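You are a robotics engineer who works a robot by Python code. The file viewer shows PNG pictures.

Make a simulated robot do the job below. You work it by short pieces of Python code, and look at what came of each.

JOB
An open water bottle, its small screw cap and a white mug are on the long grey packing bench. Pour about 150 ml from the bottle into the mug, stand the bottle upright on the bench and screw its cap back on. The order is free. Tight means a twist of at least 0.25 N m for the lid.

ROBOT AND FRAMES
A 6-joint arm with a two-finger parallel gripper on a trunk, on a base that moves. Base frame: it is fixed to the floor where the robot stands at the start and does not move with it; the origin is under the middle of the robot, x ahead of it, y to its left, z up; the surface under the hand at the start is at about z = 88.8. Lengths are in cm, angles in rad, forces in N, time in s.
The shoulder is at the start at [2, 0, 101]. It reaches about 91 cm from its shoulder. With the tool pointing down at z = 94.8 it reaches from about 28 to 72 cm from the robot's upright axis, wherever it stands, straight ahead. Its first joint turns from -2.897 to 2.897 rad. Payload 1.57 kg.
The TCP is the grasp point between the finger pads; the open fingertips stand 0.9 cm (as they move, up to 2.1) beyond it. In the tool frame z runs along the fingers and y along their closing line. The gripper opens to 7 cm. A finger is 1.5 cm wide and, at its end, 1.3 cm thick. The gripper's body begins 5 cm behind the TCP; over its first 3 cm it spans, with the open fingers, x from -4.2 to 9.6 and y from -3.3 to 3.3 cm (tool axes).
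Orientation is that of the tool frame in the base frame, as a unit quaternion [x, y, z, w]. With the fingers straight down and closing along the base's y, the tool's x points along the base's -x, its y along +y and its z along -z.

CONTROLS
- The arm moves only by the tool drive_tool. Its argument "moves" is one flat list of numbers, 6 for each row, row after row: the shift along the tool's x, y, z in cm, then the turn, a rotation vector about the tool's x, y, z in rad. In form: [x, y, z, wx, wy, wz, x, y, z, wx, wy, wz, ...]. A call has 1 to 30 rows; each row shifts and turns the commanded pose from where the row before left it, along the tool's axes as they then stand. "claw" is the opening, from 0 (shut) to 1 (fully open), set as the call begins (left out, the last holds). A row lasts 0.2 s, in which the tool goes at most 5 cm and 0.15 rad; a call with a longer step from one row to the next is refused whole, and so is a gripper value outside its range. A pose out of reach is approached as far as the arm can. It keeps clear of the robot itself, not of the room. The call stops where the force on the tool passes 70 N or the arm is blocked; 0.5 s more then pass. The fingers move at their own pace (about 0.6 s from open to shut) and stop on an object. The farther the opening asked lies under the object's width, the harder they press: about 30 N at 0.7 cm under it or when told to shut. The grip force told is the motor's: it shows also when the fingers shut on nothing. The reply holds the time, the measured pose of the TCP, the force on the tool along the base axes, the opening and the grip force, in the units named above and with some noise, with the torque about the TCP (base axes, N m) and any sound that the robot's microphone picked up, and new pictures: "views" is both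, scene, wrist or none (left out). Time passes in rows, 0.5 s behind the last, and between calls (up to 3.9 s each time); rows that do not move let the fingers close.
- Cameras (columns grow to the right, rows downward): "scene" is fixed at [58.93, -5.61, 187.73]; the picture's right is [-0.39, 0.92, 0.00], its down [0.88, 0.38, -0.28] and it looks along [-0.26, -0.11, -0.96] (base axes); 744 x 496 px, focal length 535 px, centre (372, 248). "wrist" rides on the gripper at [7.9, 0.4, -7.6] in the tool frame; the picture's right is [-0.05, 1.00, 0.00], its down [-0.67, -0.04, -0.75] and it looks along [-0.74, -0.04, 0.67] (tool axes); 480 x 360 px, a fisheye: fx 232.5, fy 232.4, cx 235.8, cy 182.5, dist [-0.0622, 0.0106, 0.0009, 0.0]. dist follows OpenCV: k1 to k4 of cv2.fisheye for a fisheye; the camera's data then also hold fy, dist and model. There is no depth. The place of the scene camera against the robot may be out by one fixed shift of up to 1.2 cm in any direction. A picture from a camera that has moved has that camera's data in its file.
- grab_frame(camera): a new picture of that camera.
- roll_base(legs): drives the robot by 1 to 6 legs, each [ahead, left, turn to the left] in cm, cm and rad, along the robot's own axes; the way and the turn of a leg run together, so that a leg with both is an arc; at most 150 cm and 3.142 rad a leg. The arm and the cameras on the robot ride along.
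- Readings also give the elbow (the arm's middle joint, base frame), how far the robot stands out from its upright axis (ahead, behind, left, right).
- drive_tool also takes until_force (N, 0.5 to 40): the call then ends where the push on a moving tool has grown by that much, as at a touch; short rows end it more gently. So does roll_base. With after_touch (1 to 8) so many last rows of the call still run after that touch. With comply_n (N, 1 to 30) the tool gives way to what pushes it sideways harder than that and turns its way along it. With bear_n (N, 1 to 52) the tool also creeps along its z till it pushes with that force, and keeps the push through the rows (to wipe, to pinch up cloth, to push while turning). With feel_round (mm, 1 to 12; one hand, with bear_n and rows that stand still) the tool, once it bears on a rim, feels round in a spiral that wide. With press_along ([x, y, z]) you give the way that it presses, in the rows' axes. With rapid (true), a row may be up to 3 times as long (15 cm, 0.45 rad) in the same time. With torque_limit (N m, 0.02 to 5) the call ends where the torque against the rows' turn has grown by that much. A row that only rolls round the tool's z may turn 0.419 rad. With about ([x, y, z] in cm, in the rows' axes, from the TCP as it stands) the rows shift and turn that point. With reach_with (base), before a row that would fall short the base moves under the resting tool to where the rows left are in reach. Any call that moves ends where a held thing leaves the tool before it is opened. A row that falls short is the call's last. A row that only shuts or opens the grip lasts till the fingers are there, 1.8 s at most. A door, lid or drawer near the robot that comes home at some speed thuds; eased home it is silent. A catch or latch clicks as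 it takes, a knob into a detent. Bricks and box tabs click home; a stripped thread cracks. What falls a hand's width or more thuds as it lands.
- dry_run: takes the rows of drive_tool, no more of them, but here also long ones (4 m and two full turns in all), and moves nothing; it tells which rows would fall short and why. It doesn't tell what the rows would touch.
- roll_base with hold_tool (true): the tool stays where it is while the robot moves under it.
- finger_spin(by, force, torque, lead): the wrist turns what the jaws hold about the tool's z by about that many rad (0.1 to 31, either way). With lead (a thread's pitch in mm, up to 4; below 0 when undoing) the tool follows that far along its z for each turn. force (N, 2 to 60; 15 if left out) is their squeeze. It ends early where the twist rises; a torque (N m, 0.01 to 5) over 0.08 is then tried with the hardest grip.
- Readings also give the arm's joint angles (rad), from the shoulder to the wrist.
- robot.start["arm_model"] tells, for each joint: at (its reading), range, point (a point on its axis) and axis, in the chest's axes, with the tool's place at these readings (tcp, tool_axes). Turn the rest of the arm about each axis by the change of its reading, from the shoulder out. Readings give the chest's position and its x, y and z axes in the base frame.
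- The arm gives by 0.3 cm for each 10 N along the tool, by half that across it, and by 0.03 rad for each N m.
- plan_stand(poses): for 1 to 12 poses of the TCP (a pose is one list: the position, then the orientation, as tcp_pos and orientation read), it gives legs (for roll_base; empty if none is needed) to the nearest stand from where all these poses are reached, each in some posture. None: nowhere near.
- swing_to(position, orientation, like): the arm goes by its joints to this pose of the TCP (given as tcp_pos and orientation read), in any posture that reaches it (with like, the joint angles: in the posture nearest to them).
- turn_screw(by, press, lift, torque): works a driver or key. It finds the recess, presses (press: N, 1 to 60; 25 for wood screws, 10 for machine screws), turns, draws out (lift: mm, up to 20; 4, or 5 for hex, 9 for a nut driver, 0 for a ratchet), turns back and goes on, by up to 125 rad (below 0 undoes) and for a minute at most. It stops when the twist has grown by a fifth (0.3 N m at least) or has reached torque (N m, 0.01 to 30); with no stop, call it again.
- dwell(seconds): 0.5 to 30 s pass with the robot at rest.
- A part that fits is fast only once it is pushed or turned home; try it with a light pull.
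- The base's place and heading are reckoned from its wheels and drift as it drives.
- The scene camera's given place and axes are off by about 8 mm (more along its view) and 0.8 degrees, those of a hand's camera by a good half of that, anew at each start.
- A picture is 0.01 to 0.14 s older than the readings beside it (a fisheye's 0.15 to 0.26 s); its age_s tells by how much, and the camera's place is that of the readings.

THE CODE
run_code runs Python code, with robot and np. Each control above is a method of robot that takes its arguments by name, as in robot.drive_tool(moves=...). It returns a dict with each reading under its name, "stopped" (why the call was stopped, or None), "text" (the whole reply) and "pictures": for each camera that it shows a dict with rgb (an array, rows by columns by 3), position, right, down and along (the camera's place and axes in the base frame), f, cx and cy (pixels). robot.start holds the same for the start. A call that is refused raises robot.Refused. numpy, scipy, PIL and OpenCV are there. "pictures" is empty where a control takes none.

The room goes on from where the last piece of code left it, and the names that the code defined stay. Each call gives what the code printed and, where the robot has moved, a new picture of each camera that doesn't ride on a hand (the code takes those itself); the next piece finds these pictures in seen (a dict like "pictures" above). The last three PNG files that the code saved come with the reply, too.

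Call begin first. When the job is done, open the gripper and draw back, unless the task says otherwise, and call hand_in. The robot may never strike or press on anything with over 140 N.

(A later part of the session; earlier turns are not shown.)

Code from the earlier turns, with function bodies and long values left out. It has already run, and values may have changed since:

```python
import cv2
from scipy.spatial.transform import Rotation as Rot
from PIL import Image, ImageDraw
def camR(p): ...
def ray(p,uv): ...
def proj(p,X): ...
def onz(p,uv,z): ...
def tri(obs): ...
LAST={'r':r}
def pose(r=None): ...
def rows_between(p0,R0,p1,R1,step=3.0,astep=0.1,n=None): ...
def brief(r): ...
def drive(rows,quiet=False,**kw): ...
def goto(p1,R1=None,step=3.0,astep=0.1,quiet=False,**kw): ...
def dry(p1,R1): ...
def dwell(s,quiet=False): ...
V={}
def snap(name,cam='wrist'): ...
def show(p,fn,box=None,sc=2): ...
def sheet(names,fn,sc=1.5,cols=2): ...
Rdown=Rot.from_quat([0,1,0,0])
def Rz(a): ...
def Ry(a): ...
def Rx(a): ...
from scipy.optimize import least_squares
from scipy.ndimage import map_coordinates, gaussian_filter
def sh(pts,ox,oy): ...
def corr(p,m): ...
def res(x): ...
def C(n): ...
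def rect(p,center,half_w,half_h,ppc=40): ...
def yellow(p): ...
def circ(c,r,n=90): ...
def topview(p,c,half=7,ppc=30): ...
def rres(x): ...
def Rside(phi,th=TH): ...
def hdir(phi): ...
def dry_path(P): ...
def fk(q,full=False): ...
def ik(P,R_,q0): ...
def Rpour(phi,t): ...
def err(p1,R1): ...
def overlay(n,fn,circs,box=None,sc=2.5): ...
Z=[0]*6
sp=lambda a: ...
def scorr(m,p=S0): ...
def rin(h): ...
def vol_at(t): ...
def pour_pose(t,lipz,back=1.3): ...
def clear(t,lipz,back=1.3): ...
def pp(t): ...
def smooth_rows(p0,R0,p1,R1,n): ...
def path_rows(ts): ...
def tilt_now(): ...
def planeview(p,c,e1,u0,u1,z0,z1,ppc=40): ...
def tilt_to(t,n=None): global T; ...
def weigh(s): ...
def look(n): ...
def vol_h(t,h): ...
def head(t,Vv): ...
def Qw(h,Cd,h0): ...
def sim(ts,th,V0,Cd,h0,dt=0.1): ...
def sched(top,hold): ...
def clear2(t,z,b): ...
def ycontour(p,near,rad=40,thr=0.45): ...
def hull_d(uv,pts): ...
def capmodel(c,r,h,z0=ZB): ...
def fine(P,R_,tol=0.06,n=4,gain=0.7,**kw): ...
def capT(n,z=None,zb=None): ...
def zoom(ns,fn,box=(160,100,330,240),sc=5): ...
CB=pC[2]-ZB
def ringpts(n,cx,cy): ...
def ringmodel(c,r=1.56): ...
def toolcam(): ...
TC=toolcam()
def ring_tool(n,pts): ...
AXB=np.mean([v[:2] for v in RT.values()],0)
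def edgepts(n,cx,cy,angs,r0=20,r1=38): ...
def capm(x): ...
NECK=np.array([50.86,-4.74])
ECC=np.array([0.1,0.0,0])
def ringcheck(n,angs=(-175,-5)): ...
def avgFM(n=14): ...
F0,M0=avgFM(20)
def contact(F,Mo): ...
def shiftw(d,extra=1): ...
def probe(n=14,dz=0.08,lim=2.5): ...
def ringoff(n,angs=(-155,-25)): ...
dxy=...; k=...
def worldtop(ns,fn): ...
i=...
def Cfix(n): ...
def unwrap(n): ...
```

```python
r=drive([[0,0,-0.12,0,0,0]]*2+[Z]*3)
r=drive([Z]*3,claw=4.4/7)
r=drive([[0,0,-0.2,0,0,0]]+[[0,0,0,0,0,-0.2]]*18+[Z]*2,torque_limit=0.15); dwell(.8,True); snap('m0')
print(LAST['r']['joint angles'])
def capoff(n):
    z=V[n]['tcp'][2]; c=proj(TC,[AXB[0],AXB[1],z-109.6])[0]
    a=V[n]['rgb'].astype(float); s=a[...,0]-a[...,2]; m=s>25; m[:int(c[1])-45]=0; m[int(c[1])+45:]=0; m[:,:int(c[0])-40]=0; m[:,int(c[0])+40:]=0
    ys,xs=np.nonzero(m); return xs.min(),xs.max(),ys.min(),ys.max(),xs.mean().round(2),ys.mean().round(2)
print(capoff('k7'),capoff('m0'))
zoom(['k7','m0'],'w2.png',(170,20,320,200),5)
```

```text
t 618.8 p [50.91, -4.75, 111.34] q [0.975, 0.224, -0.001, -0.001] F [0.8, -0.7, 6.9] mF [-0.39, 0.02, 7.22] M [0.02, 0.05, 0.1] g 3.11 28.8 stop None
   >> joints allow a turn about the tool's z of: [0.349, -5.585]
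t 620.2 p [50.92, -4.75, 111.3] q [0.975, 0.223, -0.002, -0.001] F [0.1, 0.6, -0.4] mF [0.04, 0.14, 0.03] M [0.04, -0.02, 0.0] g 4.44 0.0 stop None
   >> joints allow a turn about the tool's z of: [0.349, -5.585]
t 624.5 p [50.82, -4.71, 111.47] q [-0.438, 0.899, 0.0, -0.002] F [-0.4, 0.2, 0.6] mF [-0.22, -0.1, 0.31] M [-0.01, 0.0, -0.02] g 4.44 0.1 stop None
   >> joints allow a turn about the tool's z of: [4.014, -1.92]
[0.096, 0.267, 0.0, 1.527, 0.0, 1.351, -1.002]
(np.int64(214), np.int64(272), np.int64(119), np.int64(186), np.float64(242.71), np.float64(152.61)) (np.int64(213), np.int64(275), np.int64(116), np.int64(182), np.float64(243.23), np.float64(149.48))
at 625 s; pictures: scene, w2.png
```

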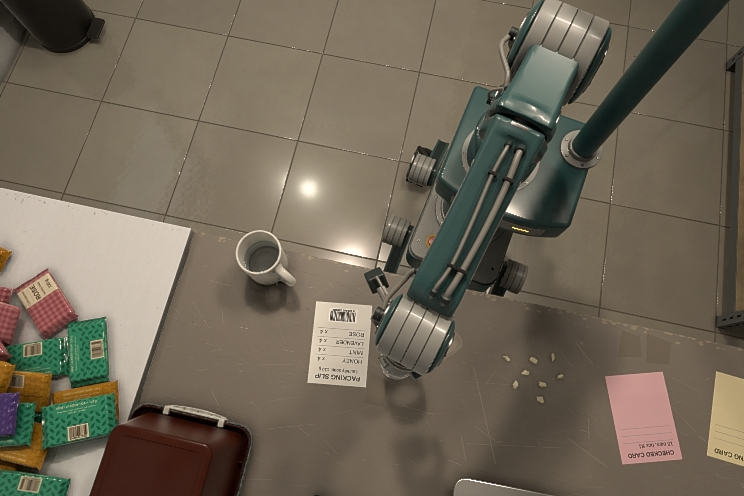

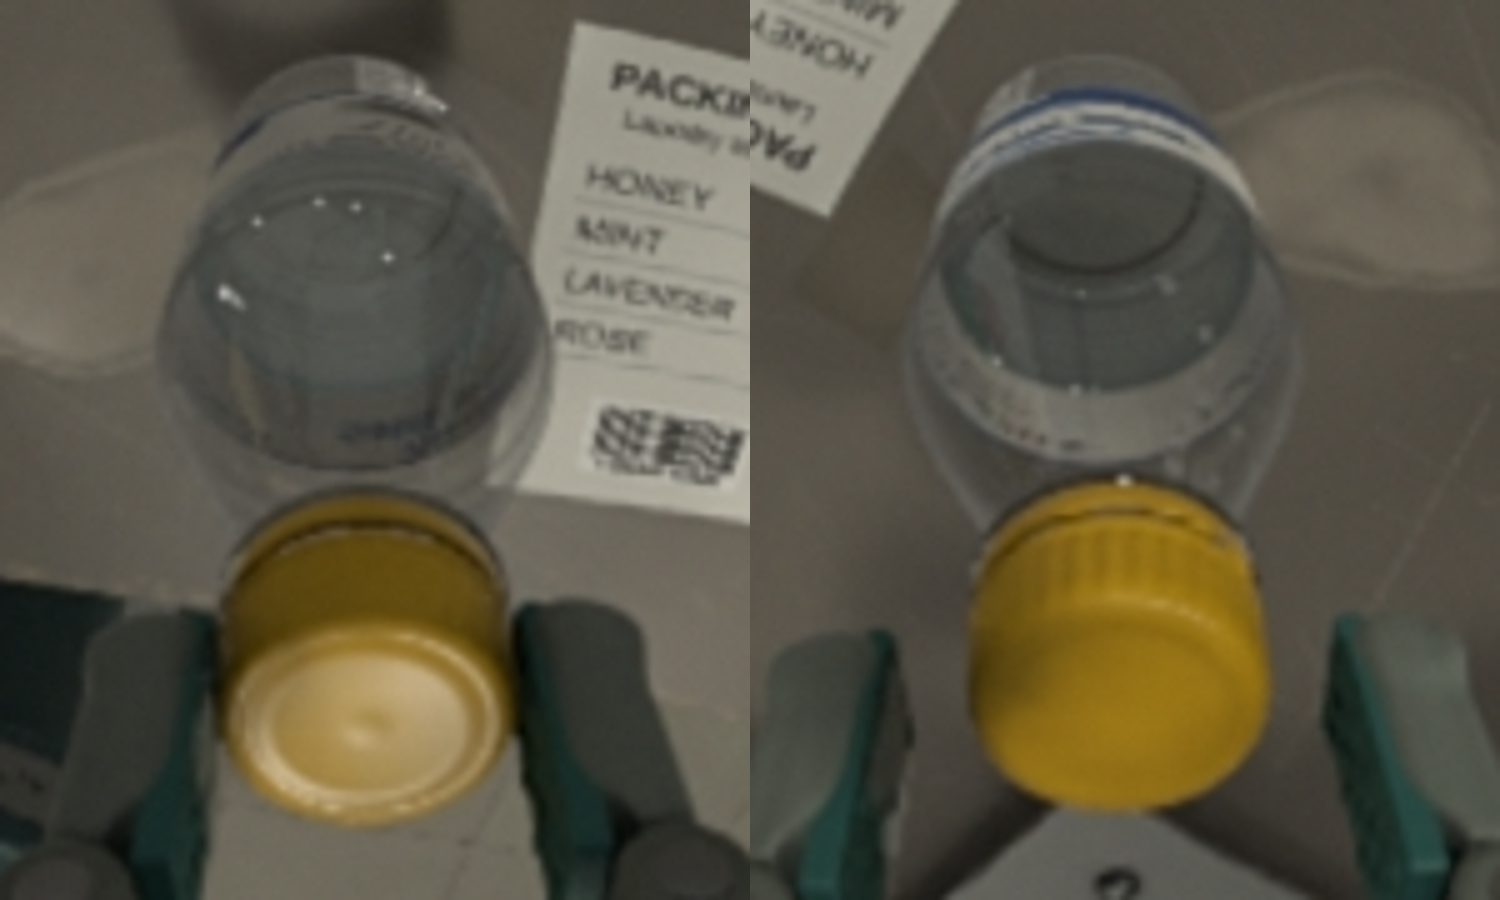

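```python
r=drive([[0,0,0.1,0,0,0]]*2+[Z]*2)
r=drive([Z]*3,claw=3.4/7,quiet=True)
r=drive([Z]*4,claw=2.6/7)
r=drive([Z]*4,claw=1.7/7); snap('m1')
r=drive([Z]*8,bear_n=25)
r=drive([Z]*8,bear_n=44); snap('m2')
zoom(['m1','m2'],'w2.png',(170,20,320,200),5)
```

```text
t 626.3 p [50.69, -4.72, 111.25] q [-0.437, 0.899, 0.0, -0.002] F [0.1, -0.4, 0.2] mF [0.19, -0.2, -0.2] M [-0.03, -0.03, -0.02] g 4.44 0.1 stop None
   >> joints allow a turn about the tool's z of: [4.014, -1.92]
t 628.4 p [50.69, -4.76, 111.21] q [-0.437, 0.9, 0.001, -0.002] F [0.4, 0.6, 0.5] mF [-0.11, -0.21, 0.3] M [0.05, -0.03, 0.0] g 3.11 17.2 stop None
   >> joints allow a turn about the tool's z of: [4.014, -1.92]
t 629.4 p [50.76, -4.76, 111.15] q [-0.437, 0.9, 0.001, 0.0] F [0.3, 0.1, 0.4] mF [0.11, -0.21, -0.01] M [0.03, 0.01, -0.02] g 3.11 29.7 stop None
   >> joints allow a turn about the tool's z of: [4.014, -1.92]
t 631.2 p [50.78, -4.72, 111.12] q [-0.437, 0.899, -0.002, 0.001] F [0.9, 0.4, 25.6] mF [0.39, 0.21, 20.96] M [-0.04, 0.14, 0.01] g 3.11 29.5 stop None
   >> joints allow a turn about the tool's z of: [4.014, -1.92]
t 633.3 p [50.76, -4.75, 109.44] q [-0.438, 0.899, -0.002, 0.006] F [-0.5, 0.2, 32.7] mF [0.24, 0.09, 33.5] M [0.02, 0.04, 0.05] g 3.04 27.4 stop None
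   >> joints allow a turn about the tool's z of: [4.014, -1.92]
at 633 s; pictures: scene, w2.png
```

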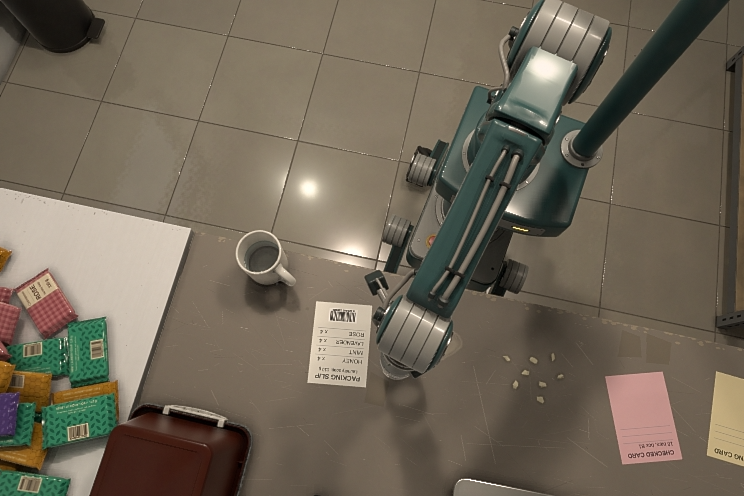

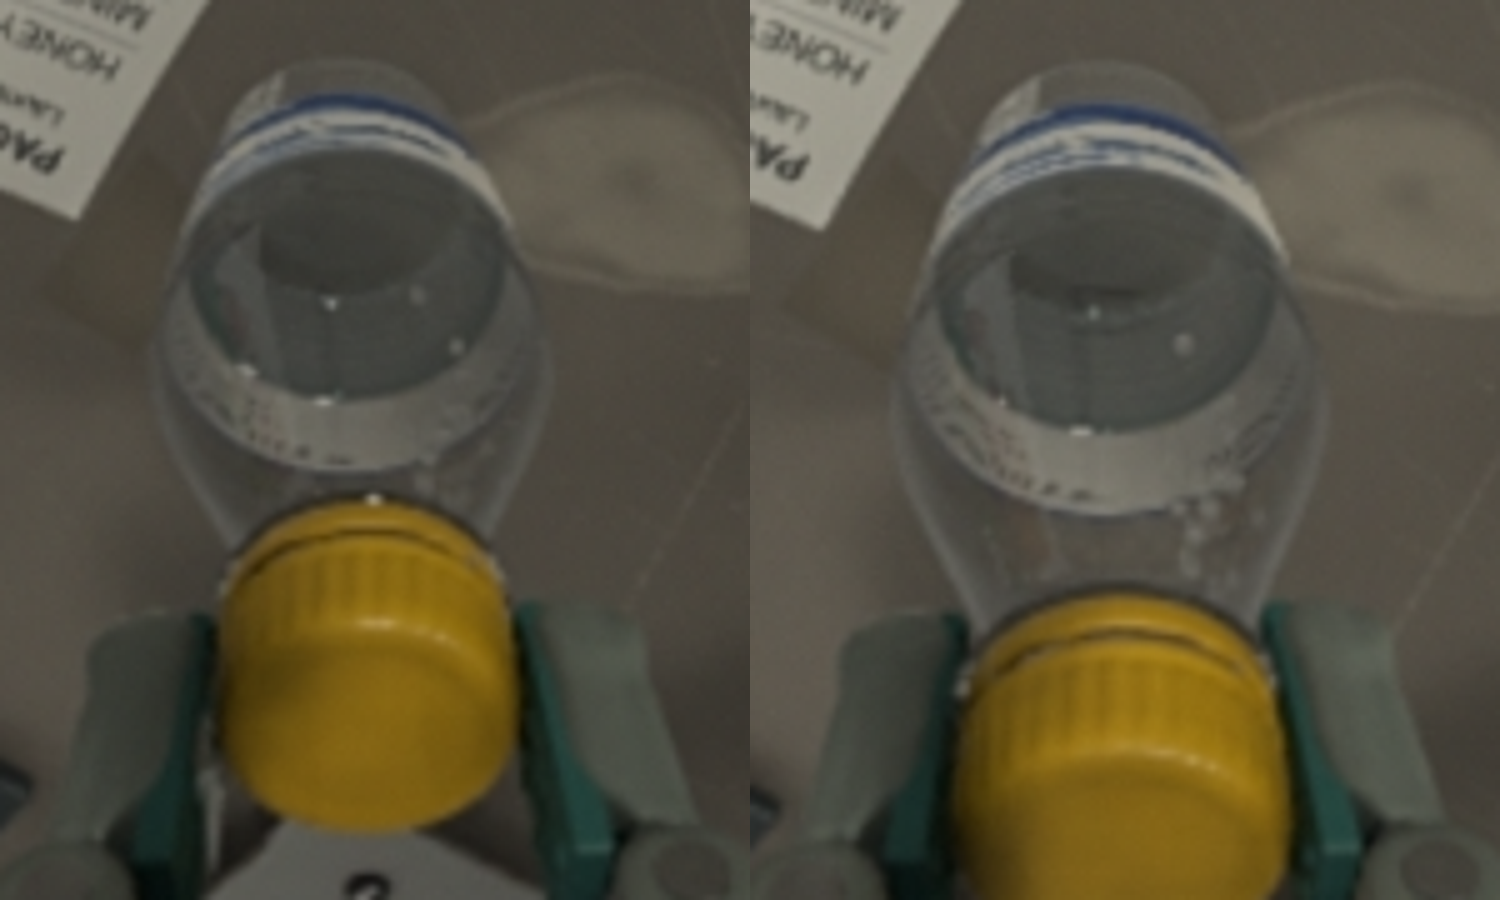

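```python
for i in range(10):
    fz=LAST['r'].get('mean force',LAST['r']['wrist_force'])[2]
    if fz<3: break
    r=drive([[0,0,-min(0.25,max(0.08,fz*0.015)),0,0,0]]+[Z]*3,quiet=True); print(r['tcp_pos'],r['mean force'],r['grip_width'],r['grip_force'])
r=drive([Z]*3,claw=4.6/7)
R_=pose()[1]; yaw=np.degrees(np.arctan2(*(-R_.apply([1,0,0]))[[1,0]])); RT_=Rz(yaw)*Rdown; print(yaw)
NECK2=np.array([50.76,-4.75])
goto([*NECK2,111.3],RT_,step=0.4); fine([*NECK2,111.3],RT_,tol=.1,n=2); dwell(.8,True); snap('m3'); print(capoff('m3'),capoff('m1'))
zoom(['m1','m3'],'w2.png',(170,20,320,200),5)
```

```text
[50.76, -4.77, 109.42] [-0.09, 0.26, 27.1] 3.04 27.0
[50.77, -4.76, 109.43] [-0.16, -0.28, 21.51] 3.04 26.7
[50.75, -4.76, 109.43] [1.06, 0.46, 15.18] 3.04 27.1
[50.75, -4.77, 109.43] [1.04, 0.57, 10.99] 3.04 26.6
[50.75, -4.77, 109.43] [1.48, 0.25, 9.0] 3.04 26.5
[50.75, -4.77, 109.43] [0.41, 0.58, 6.92] 3.04 26.7
[50.75, -4.77, 109.43] [0.68, 0.41, 4.55] 3.04 26.9
[50.75, -4.78, 109.44] [1.18, 0.53, 2.71] 3.04 26.9
t 641.5 p [50.77, -4.82, 109.31] q [-0.438, 0.899, 0.0, 0.001] F [-0.4, -0.1, 0.4] mF [0.38, 0.06, 0.46] M [0.0, 0.0, -0.01] g 4.63 0.1 stop None
   >> joints allow a turn about the tool's z of: [4.014, -1.92]
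51.95147443578075
t 642.8 p [50.82, -4.7, 111.21] q [-0.438, 0.899, 0.0, 0.001] F [-1.1, -0.8, -0.5] mF None M [0.01, -0.02, 0.0] g 4.63 0.1 stop None
   >> joints allow a turn about the tool's z of: [4.014, -1.92]
err (array([ 0.1 , -0.01,  0.04]), array([-0.05,  0.1 ,  0.  ]))
(np.int64(213), np.int64(274), np.int64(119), np.int64(186), np.float64(242.82), np.float64(153.32)) (np.int64(214), np.int64(274), np.int64(120), np.int64(187), np.float64(243.16), np.float64(153.5))
at 645 s; pictures: scene, w2.png
```

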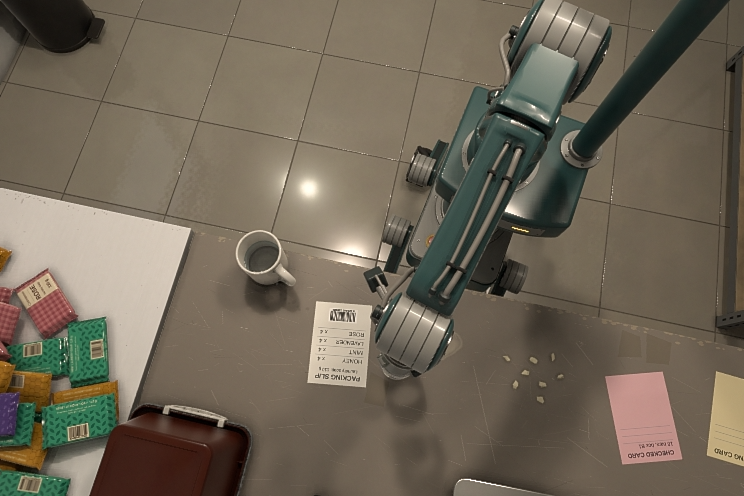

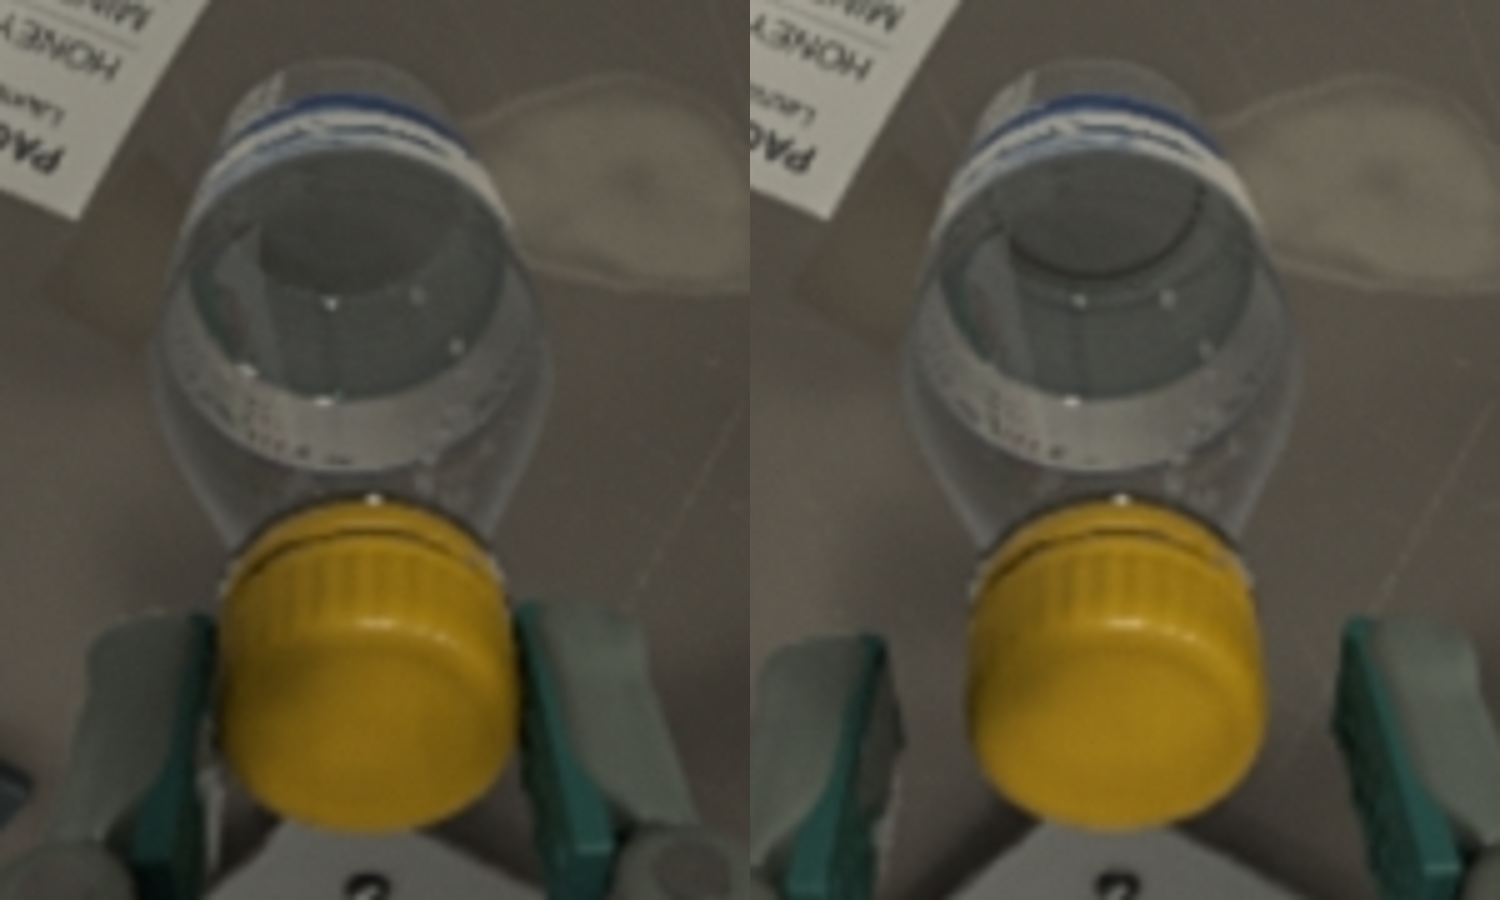

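```python
r=drive([Z]*3,claw=3.4/7,quiet=True); r=drive([Z]*4,claw=1.7/7)
r=drive([Z]*10,bear_n=25); snap('n0')
def yawnow(): return np.degrees(np.arctan2(*(-pose()[1].apply([1,0,0]))[[1,0]]))
def rep(n,k=5):
    F,Mo=avgFM(k); snap(n); print(n,'yaw %.1f'%yawnow(),'p',pose()[0],'F',F.round(1),'M',Mo.round(3),'g',LAST['r']['grip_width'],LAST['r']['grip_force']); return F,Mo
for i in range(5):
    r=drive([[0,0,0,0,0,0.03]]*4,bear_n=25,torque_limit=0.4,quiet=True); print('  end',r['wrist_force'],r['moment'])
    F,Mo=rep(f'n{i+1}')
    if r['stopped'] or Mo[2]>0.36 or pose()[0][2]<110.85: break
Image.fromarray(np.vstack([unwrap(f'n{j}') for j in range(i+2)])).save('w.png')
zoom(['n0',f'n{i+1}'],'w2.png',(170,20,320,200),5)
```

```text
t 646.8 p [50.68, -4.74, 111.31] q [-0.437, 0.899, 0.0, -0.004] F [0.1, -0.3, 0.7] mF [-0.06, -0.17, 0.52] M [-0.01, 0.02, -0.05] g 3.11 30.1 stop None
   >> joints allow a turn about the tool's z of: [4.014, -1.92]
t 649.0 p [50.64, -4.73, 111.29] q [-0.439, 0.899, -0.001, 0.0] F [-0.2, -0.8, 26.7] mF [0.35, -0.55, 21.94] M [-0.01, 0.14, 0.02] g 3.11 30.0 stop None
   >> joints allow a turn about the tool's z of: [4.014, -1.92]
  end [0.4, -0.6, 23.1] [-0.02, -0.03, 0.26]
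n1 yaw 45.4 p [ 50.63  -4.73 111.28] F [-0.2 -0.7 23.8] M [-0.014 -0.022  0.12 ] g 3.11 29.6
  end [-0.5, -0.9, 23.4] [-0.04, -0.02, 0.23]
n2 yaw 38.4 p [ 50.65  -4.89 111.34] F [-0.2 -0.1 23.8] M [-0.002 -0.04   0.108] g 3.11 29.2
  end [-0.1, 0.4, 25.2] [0.05, 0.04, 0.24]
n3 yaw 31.2 p [ 50.67  -4.91 111.34] F [ 0.3  0.6 25.5] M [-0.002  0.024  0.138] g 3.11 29.8
  end [-0.4, -0.8, 25.9] [0.08, 0.03, 0.24]
n4 yaw 24.7 p [ 50.65  -4.9  111.34] F [-0.5  0.5 25.9] M [ 0.008 -0.004  0.124] g 3.11 30.0
  end [0.8, 0.1, 23.0] [-0.01, -0.01, 0.2]
n5 yaw 17.6 p [ 50.67  -4.89 111.34] F [ 0.5  0.7 23.7] M [-0.016  0.     0.142] g 3.11 29.6
at 669 s; pictures: scene, w.png, w2.png
```

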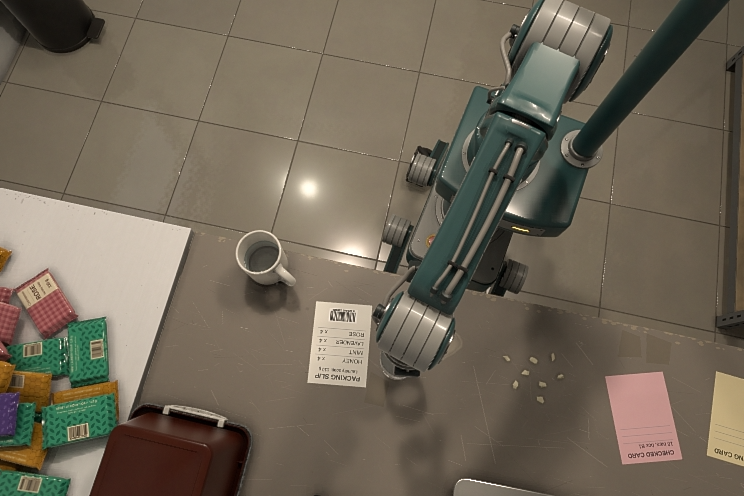

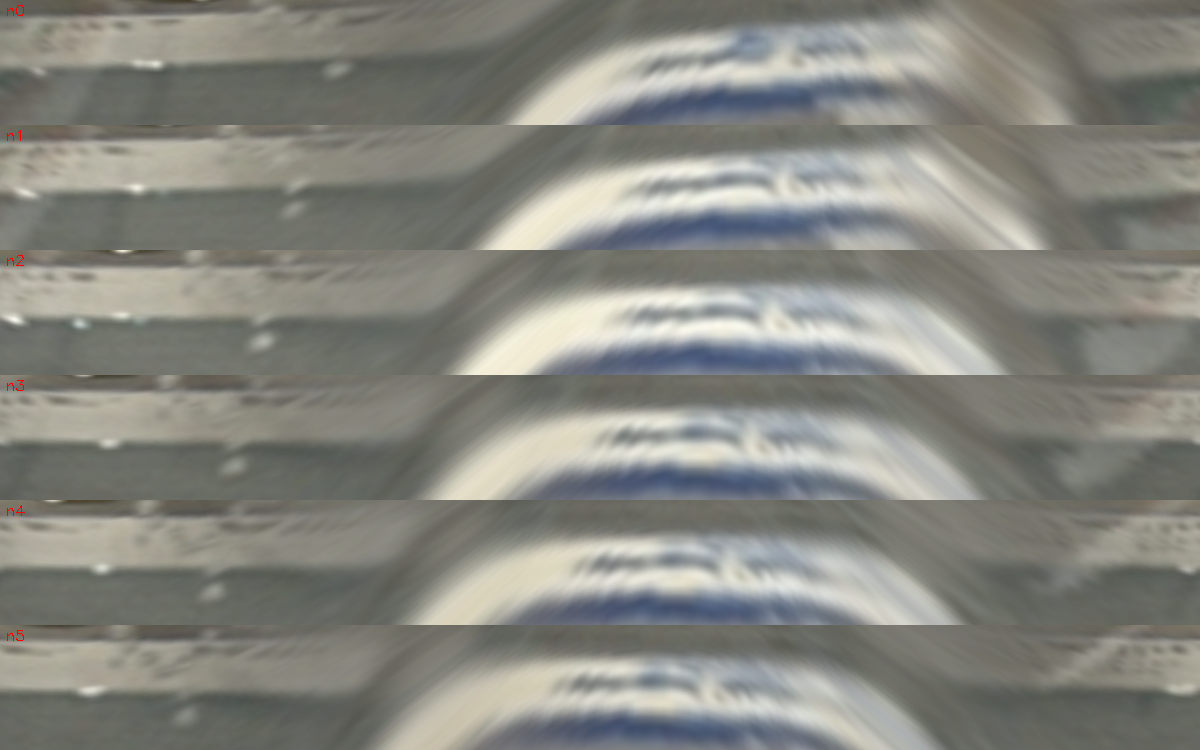

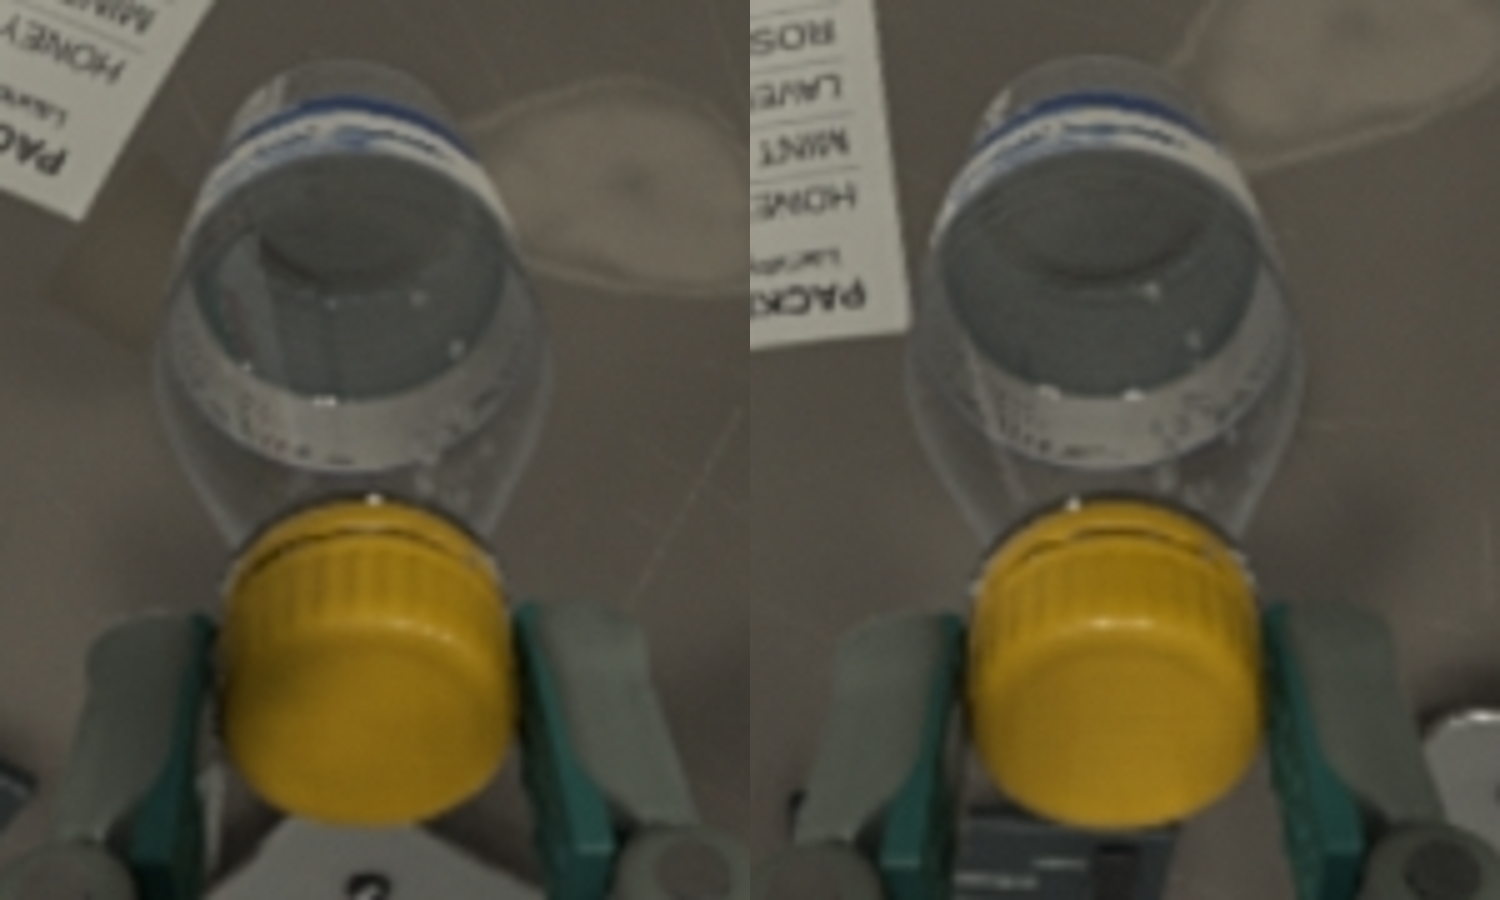

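```python
def turn(P,n=4,a=0.04,lim=0.45):
    r=drive([[0,0,0,0,0,a]]*n,bear_n=P,torque_limit=lim,quiet=True); print('P',P,'yaw %.1f'%yawnow(),'p',r['tcp_pos'],'F',r['wrist_force'],'M',r['moment'],'g',r['grip_width'],r['grip_force']); return r
done=False
for P in(29,31):
    r=drive([Z]*4,bear_n=P,quiet=True); print('press',r['tcp_pos'],r['mean force'],r['moment'])
    for i in range(3):
        r=turn(P)
        if r['stopped'] or r['tcp_pos'][2]<110.95: done=True; break
    snap(f'p{P}')
    if done: break
zoom(['n5',f'p{P}'],'w2.png',(170,20,320,200),5)
```

```text
press [50.67, -4.89, 111.34] [0.58, 0.6, 28.11] [0.01, 0.03, 0.08]
P 29 yaw 9.2 p [50.64, -4.9, 111.31] F [-0.7, -0.2, 28.9] M [-0.04, 0.0, 0.26] g 3.11 29.6
P 29 yaw -0.5 p [50.61, -4.85, 111.3] F [1.4, 1.4, 28.6] M [0.04, 0.01, 0.2] g 3.11 29.8
P 29 yaw -9.4 p [50.64, -4.84, 111.25] F [-0.4, 0.6, 29.7] M [0.01, 0.01, 0.28] g 3.11 30.0
press [50.63, -4.81, 111.24] [-0.49, -0.1, 30.16] [-0.01, -0.03, 0.24]
P 31 yaw -18.5 p [50.7, -4.61, 111.13] F [0.2, -0.3, 29.3] M [-0.02, -0.06, 0.28] g 3.11 30.0
P 31 yaw -27.5 p [50.65, -4.74, 111.14] F [0.1, 0.2, 31.6] M [-0.04, -0.04, 0.35] g 3.11 29.8
P 31 yaw -36.8 p [50.69, -4.69, 111.12] F [0.0, -0.3, 31.0] M [-0.07, -0.05, 0.33] g 3.11 30.1
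at 679 s; pictures: scene, w2.png
```

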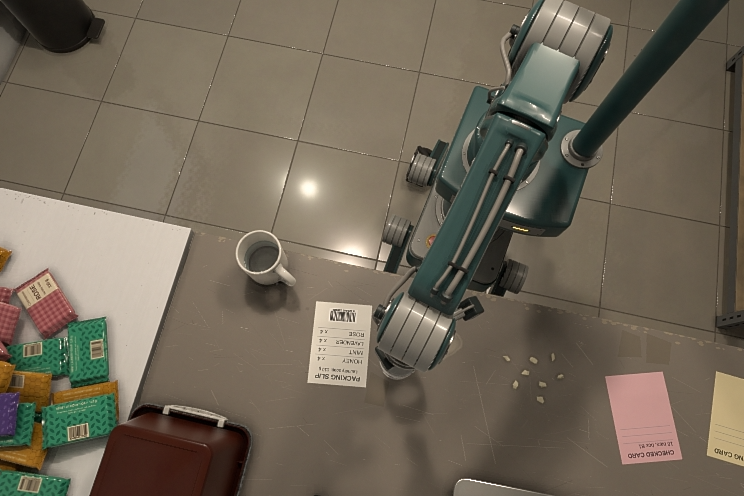

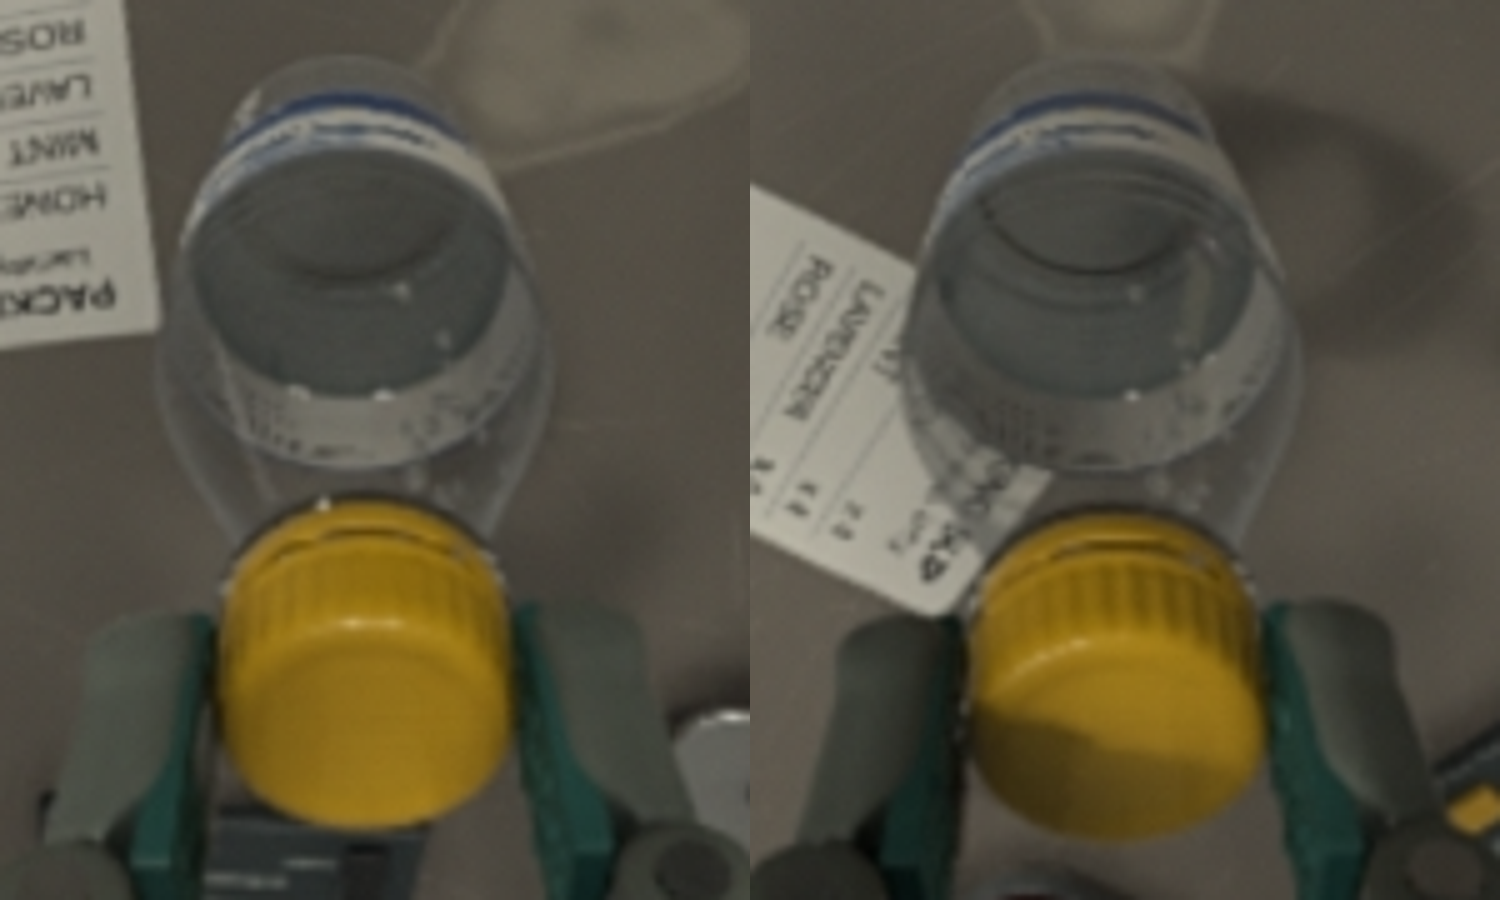

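```python
TQ=[]
for i in range(6):
    r=turn(32,lim=0.3); TQ.append(r['moment'][2])
    if r['stopped'] or r['tcp_pos'][2]<110.98: break
print(TQ,np.mean(TQ)); snap('p32')
zoom(['p31','p32'],'w2.png',(170,20,320,200),5)
```

```text
P 32 yaw -45.9 p [50.66, -4.71, 111.09] F [-0.4, -0.8, 31.5] M [-0.06, 0.02, 0.37] g 3.11 29.5
P 32 yaw -54.9 p [50.67, -4.79, 111.04] F [2.5, -0.6, 31.9] M [-0.07, -0.06, 0.31] g 3.11 30.3
P 32 yaw -64.0 p [50.69, -4.79, 111.02] F [-1.1, 1.0, 31.1] M [-0.03, 0.03, 0.31] g 3.11 29.9
P 32 yaw -73.5 p [50.63, -4.75, 110.92] F [-0.4, -1.7, 31.2] M [-0.06, 0.02, 0.29] g 3.11 30.1
[0.37, 0.31, 0.31, 0.29] 0.32
at 684 s; pictures: scene, w2.png
```

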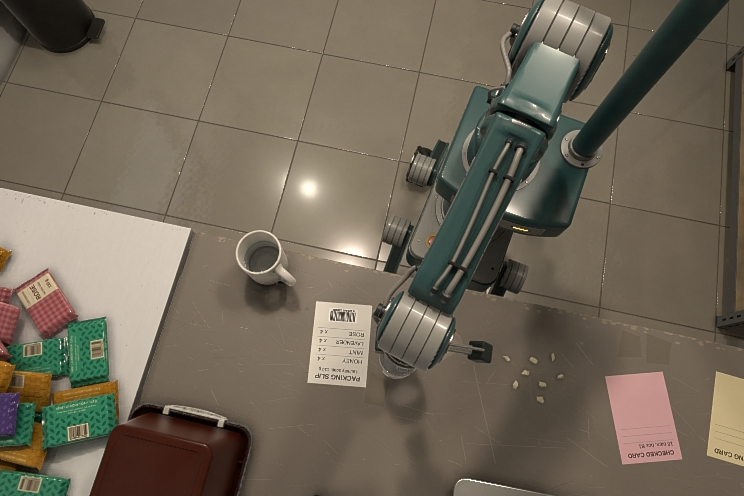

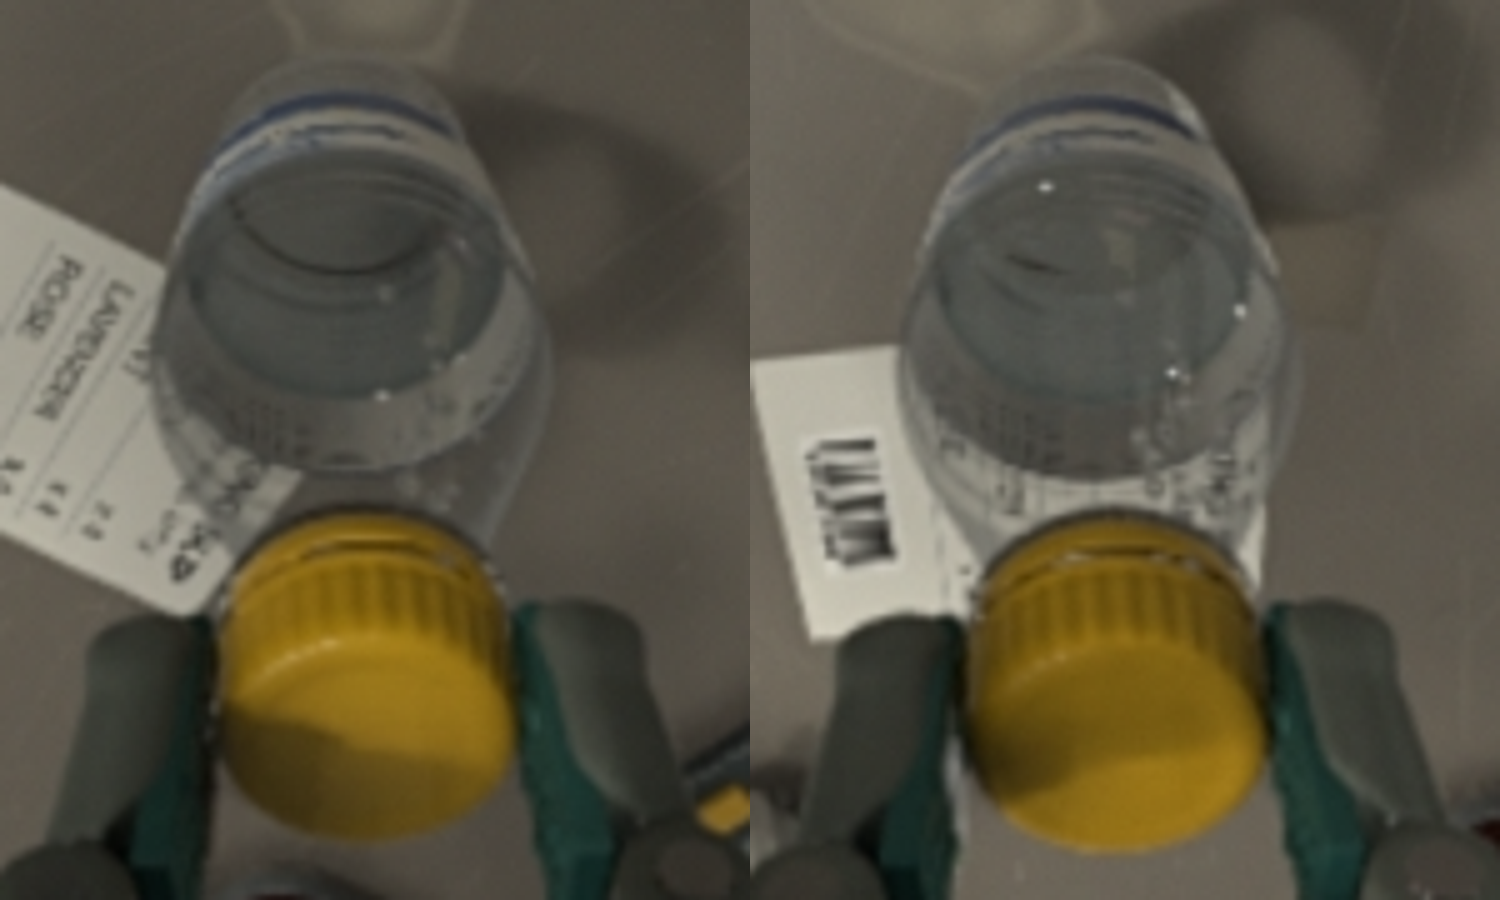

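```python
def unload():
    for i in range(14):
        fz=LAST['r'].get('mean force',LAST['r']['wrist_force'])[2]
        if fz<2.5: break
        r=drive([[0,0,-min(0.25,max(0.08,fz*0.016)),0,0,0]]+[Z]*3,quiet=True); print(r['tcp_pos'],r['mean force'],r['moment'])
unload(); pD=pose()[0]
r=drive([[0,0,-0.12,0,0,0]]*6+[Z]*2); r=dwell(10); snap('q0')
im0=unwrap('q0'); Image.fromarray(im0).save('w.png'); zoom(['p32','q0'],'w2.png',(170,20,320,200),5)
```

```text
[50.62, -4.77, 110.92] [0.34, 0.2, 25.62] [-0.08, -0.02, 0.1]
[50.63, -4.77, 110.92] [-0.11, 0.06, 21.84] [-0.09, -0.03, 0.08]
[50.65, -4.77, 110.92] [-0.46, -0.44, 15.57] [-0.05, -0.07, 0.04]
[50.67, -4.76, 110.93] [-1.11, 0.19, 11.4] [-0.06, -0.12, 0.03]
[50.69, -4.93, 110.9] [-0.5, 0.3, 7.42] [-0.06, -0.07, 0.0]
[50.72, -4.91, 110.9] [-0.22, 0.05, 5.05] [-0.02, -0.1, -0.04]
[50.72, -4.91, 110.9] [-0.43, -0.28, 4.81] [0.0, -0.1, 0.01]
[50.68, -4.92, 110.89] [0.14, 0.14, 2.93] [-0.01, -0.12, 0.02]
[50.72, -4.9, 110.9] [0.51, -0.29, 1.8] [0.0, -0.14, -0.04]
t 693.6 p [50.66, -4.78, 111.51] q [0.603, 0.798, 0.0, -0.001] F [0.0, -0.1, -3.2] mF [-0.12, -0.61, -2.42] M [-0.03, -0.05, 0.01] g 3.11 30.5 stop None
   >> joints allow a turn about the tool's z of: [1.745, -4.189]
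t 703.6 p [50.66, -4.78, 111.5] q [0.603, 0.798, 0.0, -0.001] F [0.4, -0.6, -2.3] mF [0.01, 0.04, -2.68] M [-0.01, -0.01, 0.02] g 3.11 29.7 stop None
at 704 s; pictures: scene, w.png, w2.png
```

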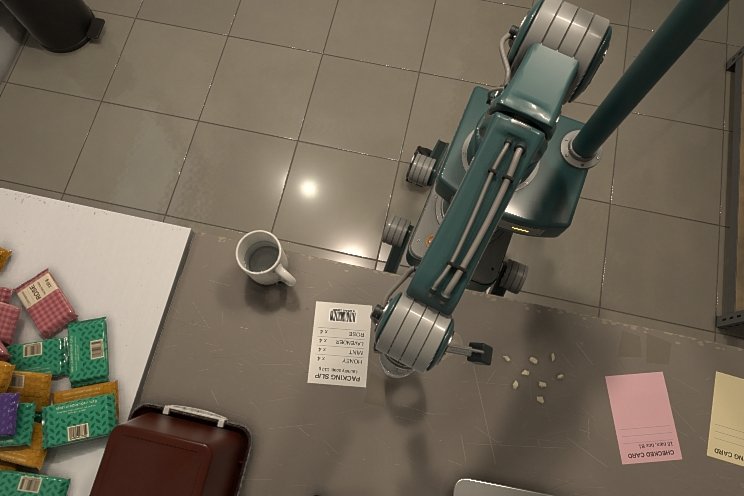

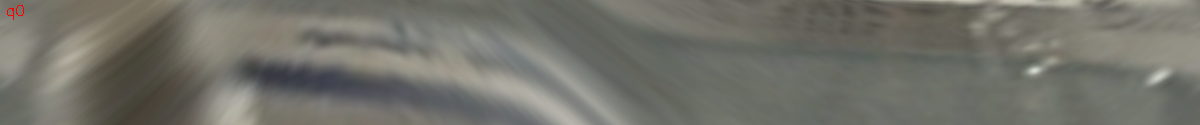

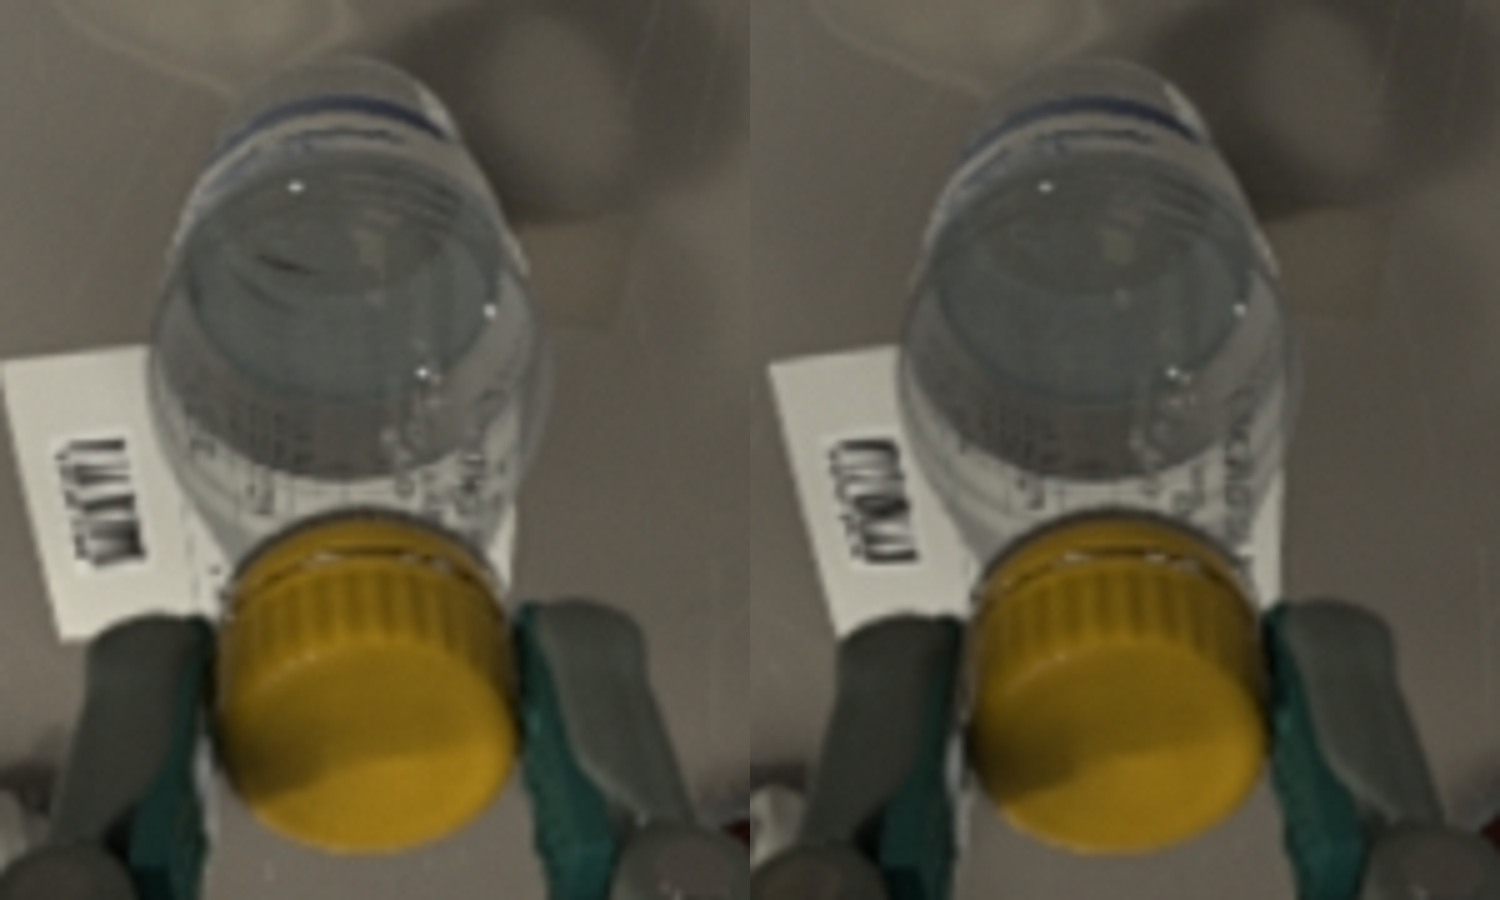

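```python
r=drive([[0,0,-0.15,0,0,0]]*2,quiet=True)
s=np.linspace(0,1,31); s=s*s*(3-2*s)
for k in range(2): r=drive([[0,0,0,0,0,-d*np.radians(88)] for d in np.diff(s)],torque_limit=0.12)
goto([*pose()[0][:2],pose()[0][2]],Rz(yawnow())*Rdown,quiet=True)
r=drive([[0,0,0.06,0,0,0]]*24,until_force=2.6); r=dwell(2); snap('q1')
zoom(['q0','q1'],'w2.png',(170,20,320,200),5)
```

```text
t 710.4 p [50.8, -4.69, 111.85] q [-0.12, 0.993, 0.0, -0.004] F [0.9, -0.9, -3.0] mF None M [-0.01, -0.01, 0.01] g 3.11 29.7 stop None
   >> joints allow a turn about the tool's z of: [3.316, -2.618]
t 716.7 p [50.67, -4.75, 111.95] q [0.776, -0.631, 0.0, 0.001] F [0.3, 0.4, -2.5] mF None M [0.04, 0.0, -0.01] g 3.11 30.5 stop None
   >> joints allow a turn about the tool's z of: [4.887, -1.047]
t 722.0 p [50.71, -4.8, 111.02] q [0.776, -0.631, 0.0, 0.001] F [0.3, -1.3, -1.2] mF None M [-0.02, 0.03, 0.01] g 3.11 29.9 stop stopped in row 22: the force on the tool changed by as much as was asked; the commanded pose now lies on the row's line, as far along as the tool got
   >> joints allow a turn about the tool's z of: [4.887, -1.047]
   >> stopped in row 22: the force on the tool changed by as much as was asked; the commanded pose now lies on the row's line, as far along as the tool got
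t 724.0 p [50.72, -4.8, 111.02] q [0.776, -0.631, 0.0, 0.001] F [0.2, 0.6, -1.5] mF [0.07, -0.35, -1.71] M [-0.01, -0.02, 0.01] g 3.11 29.7 stop None
at 724 s; pictures: scene, w2.png
```

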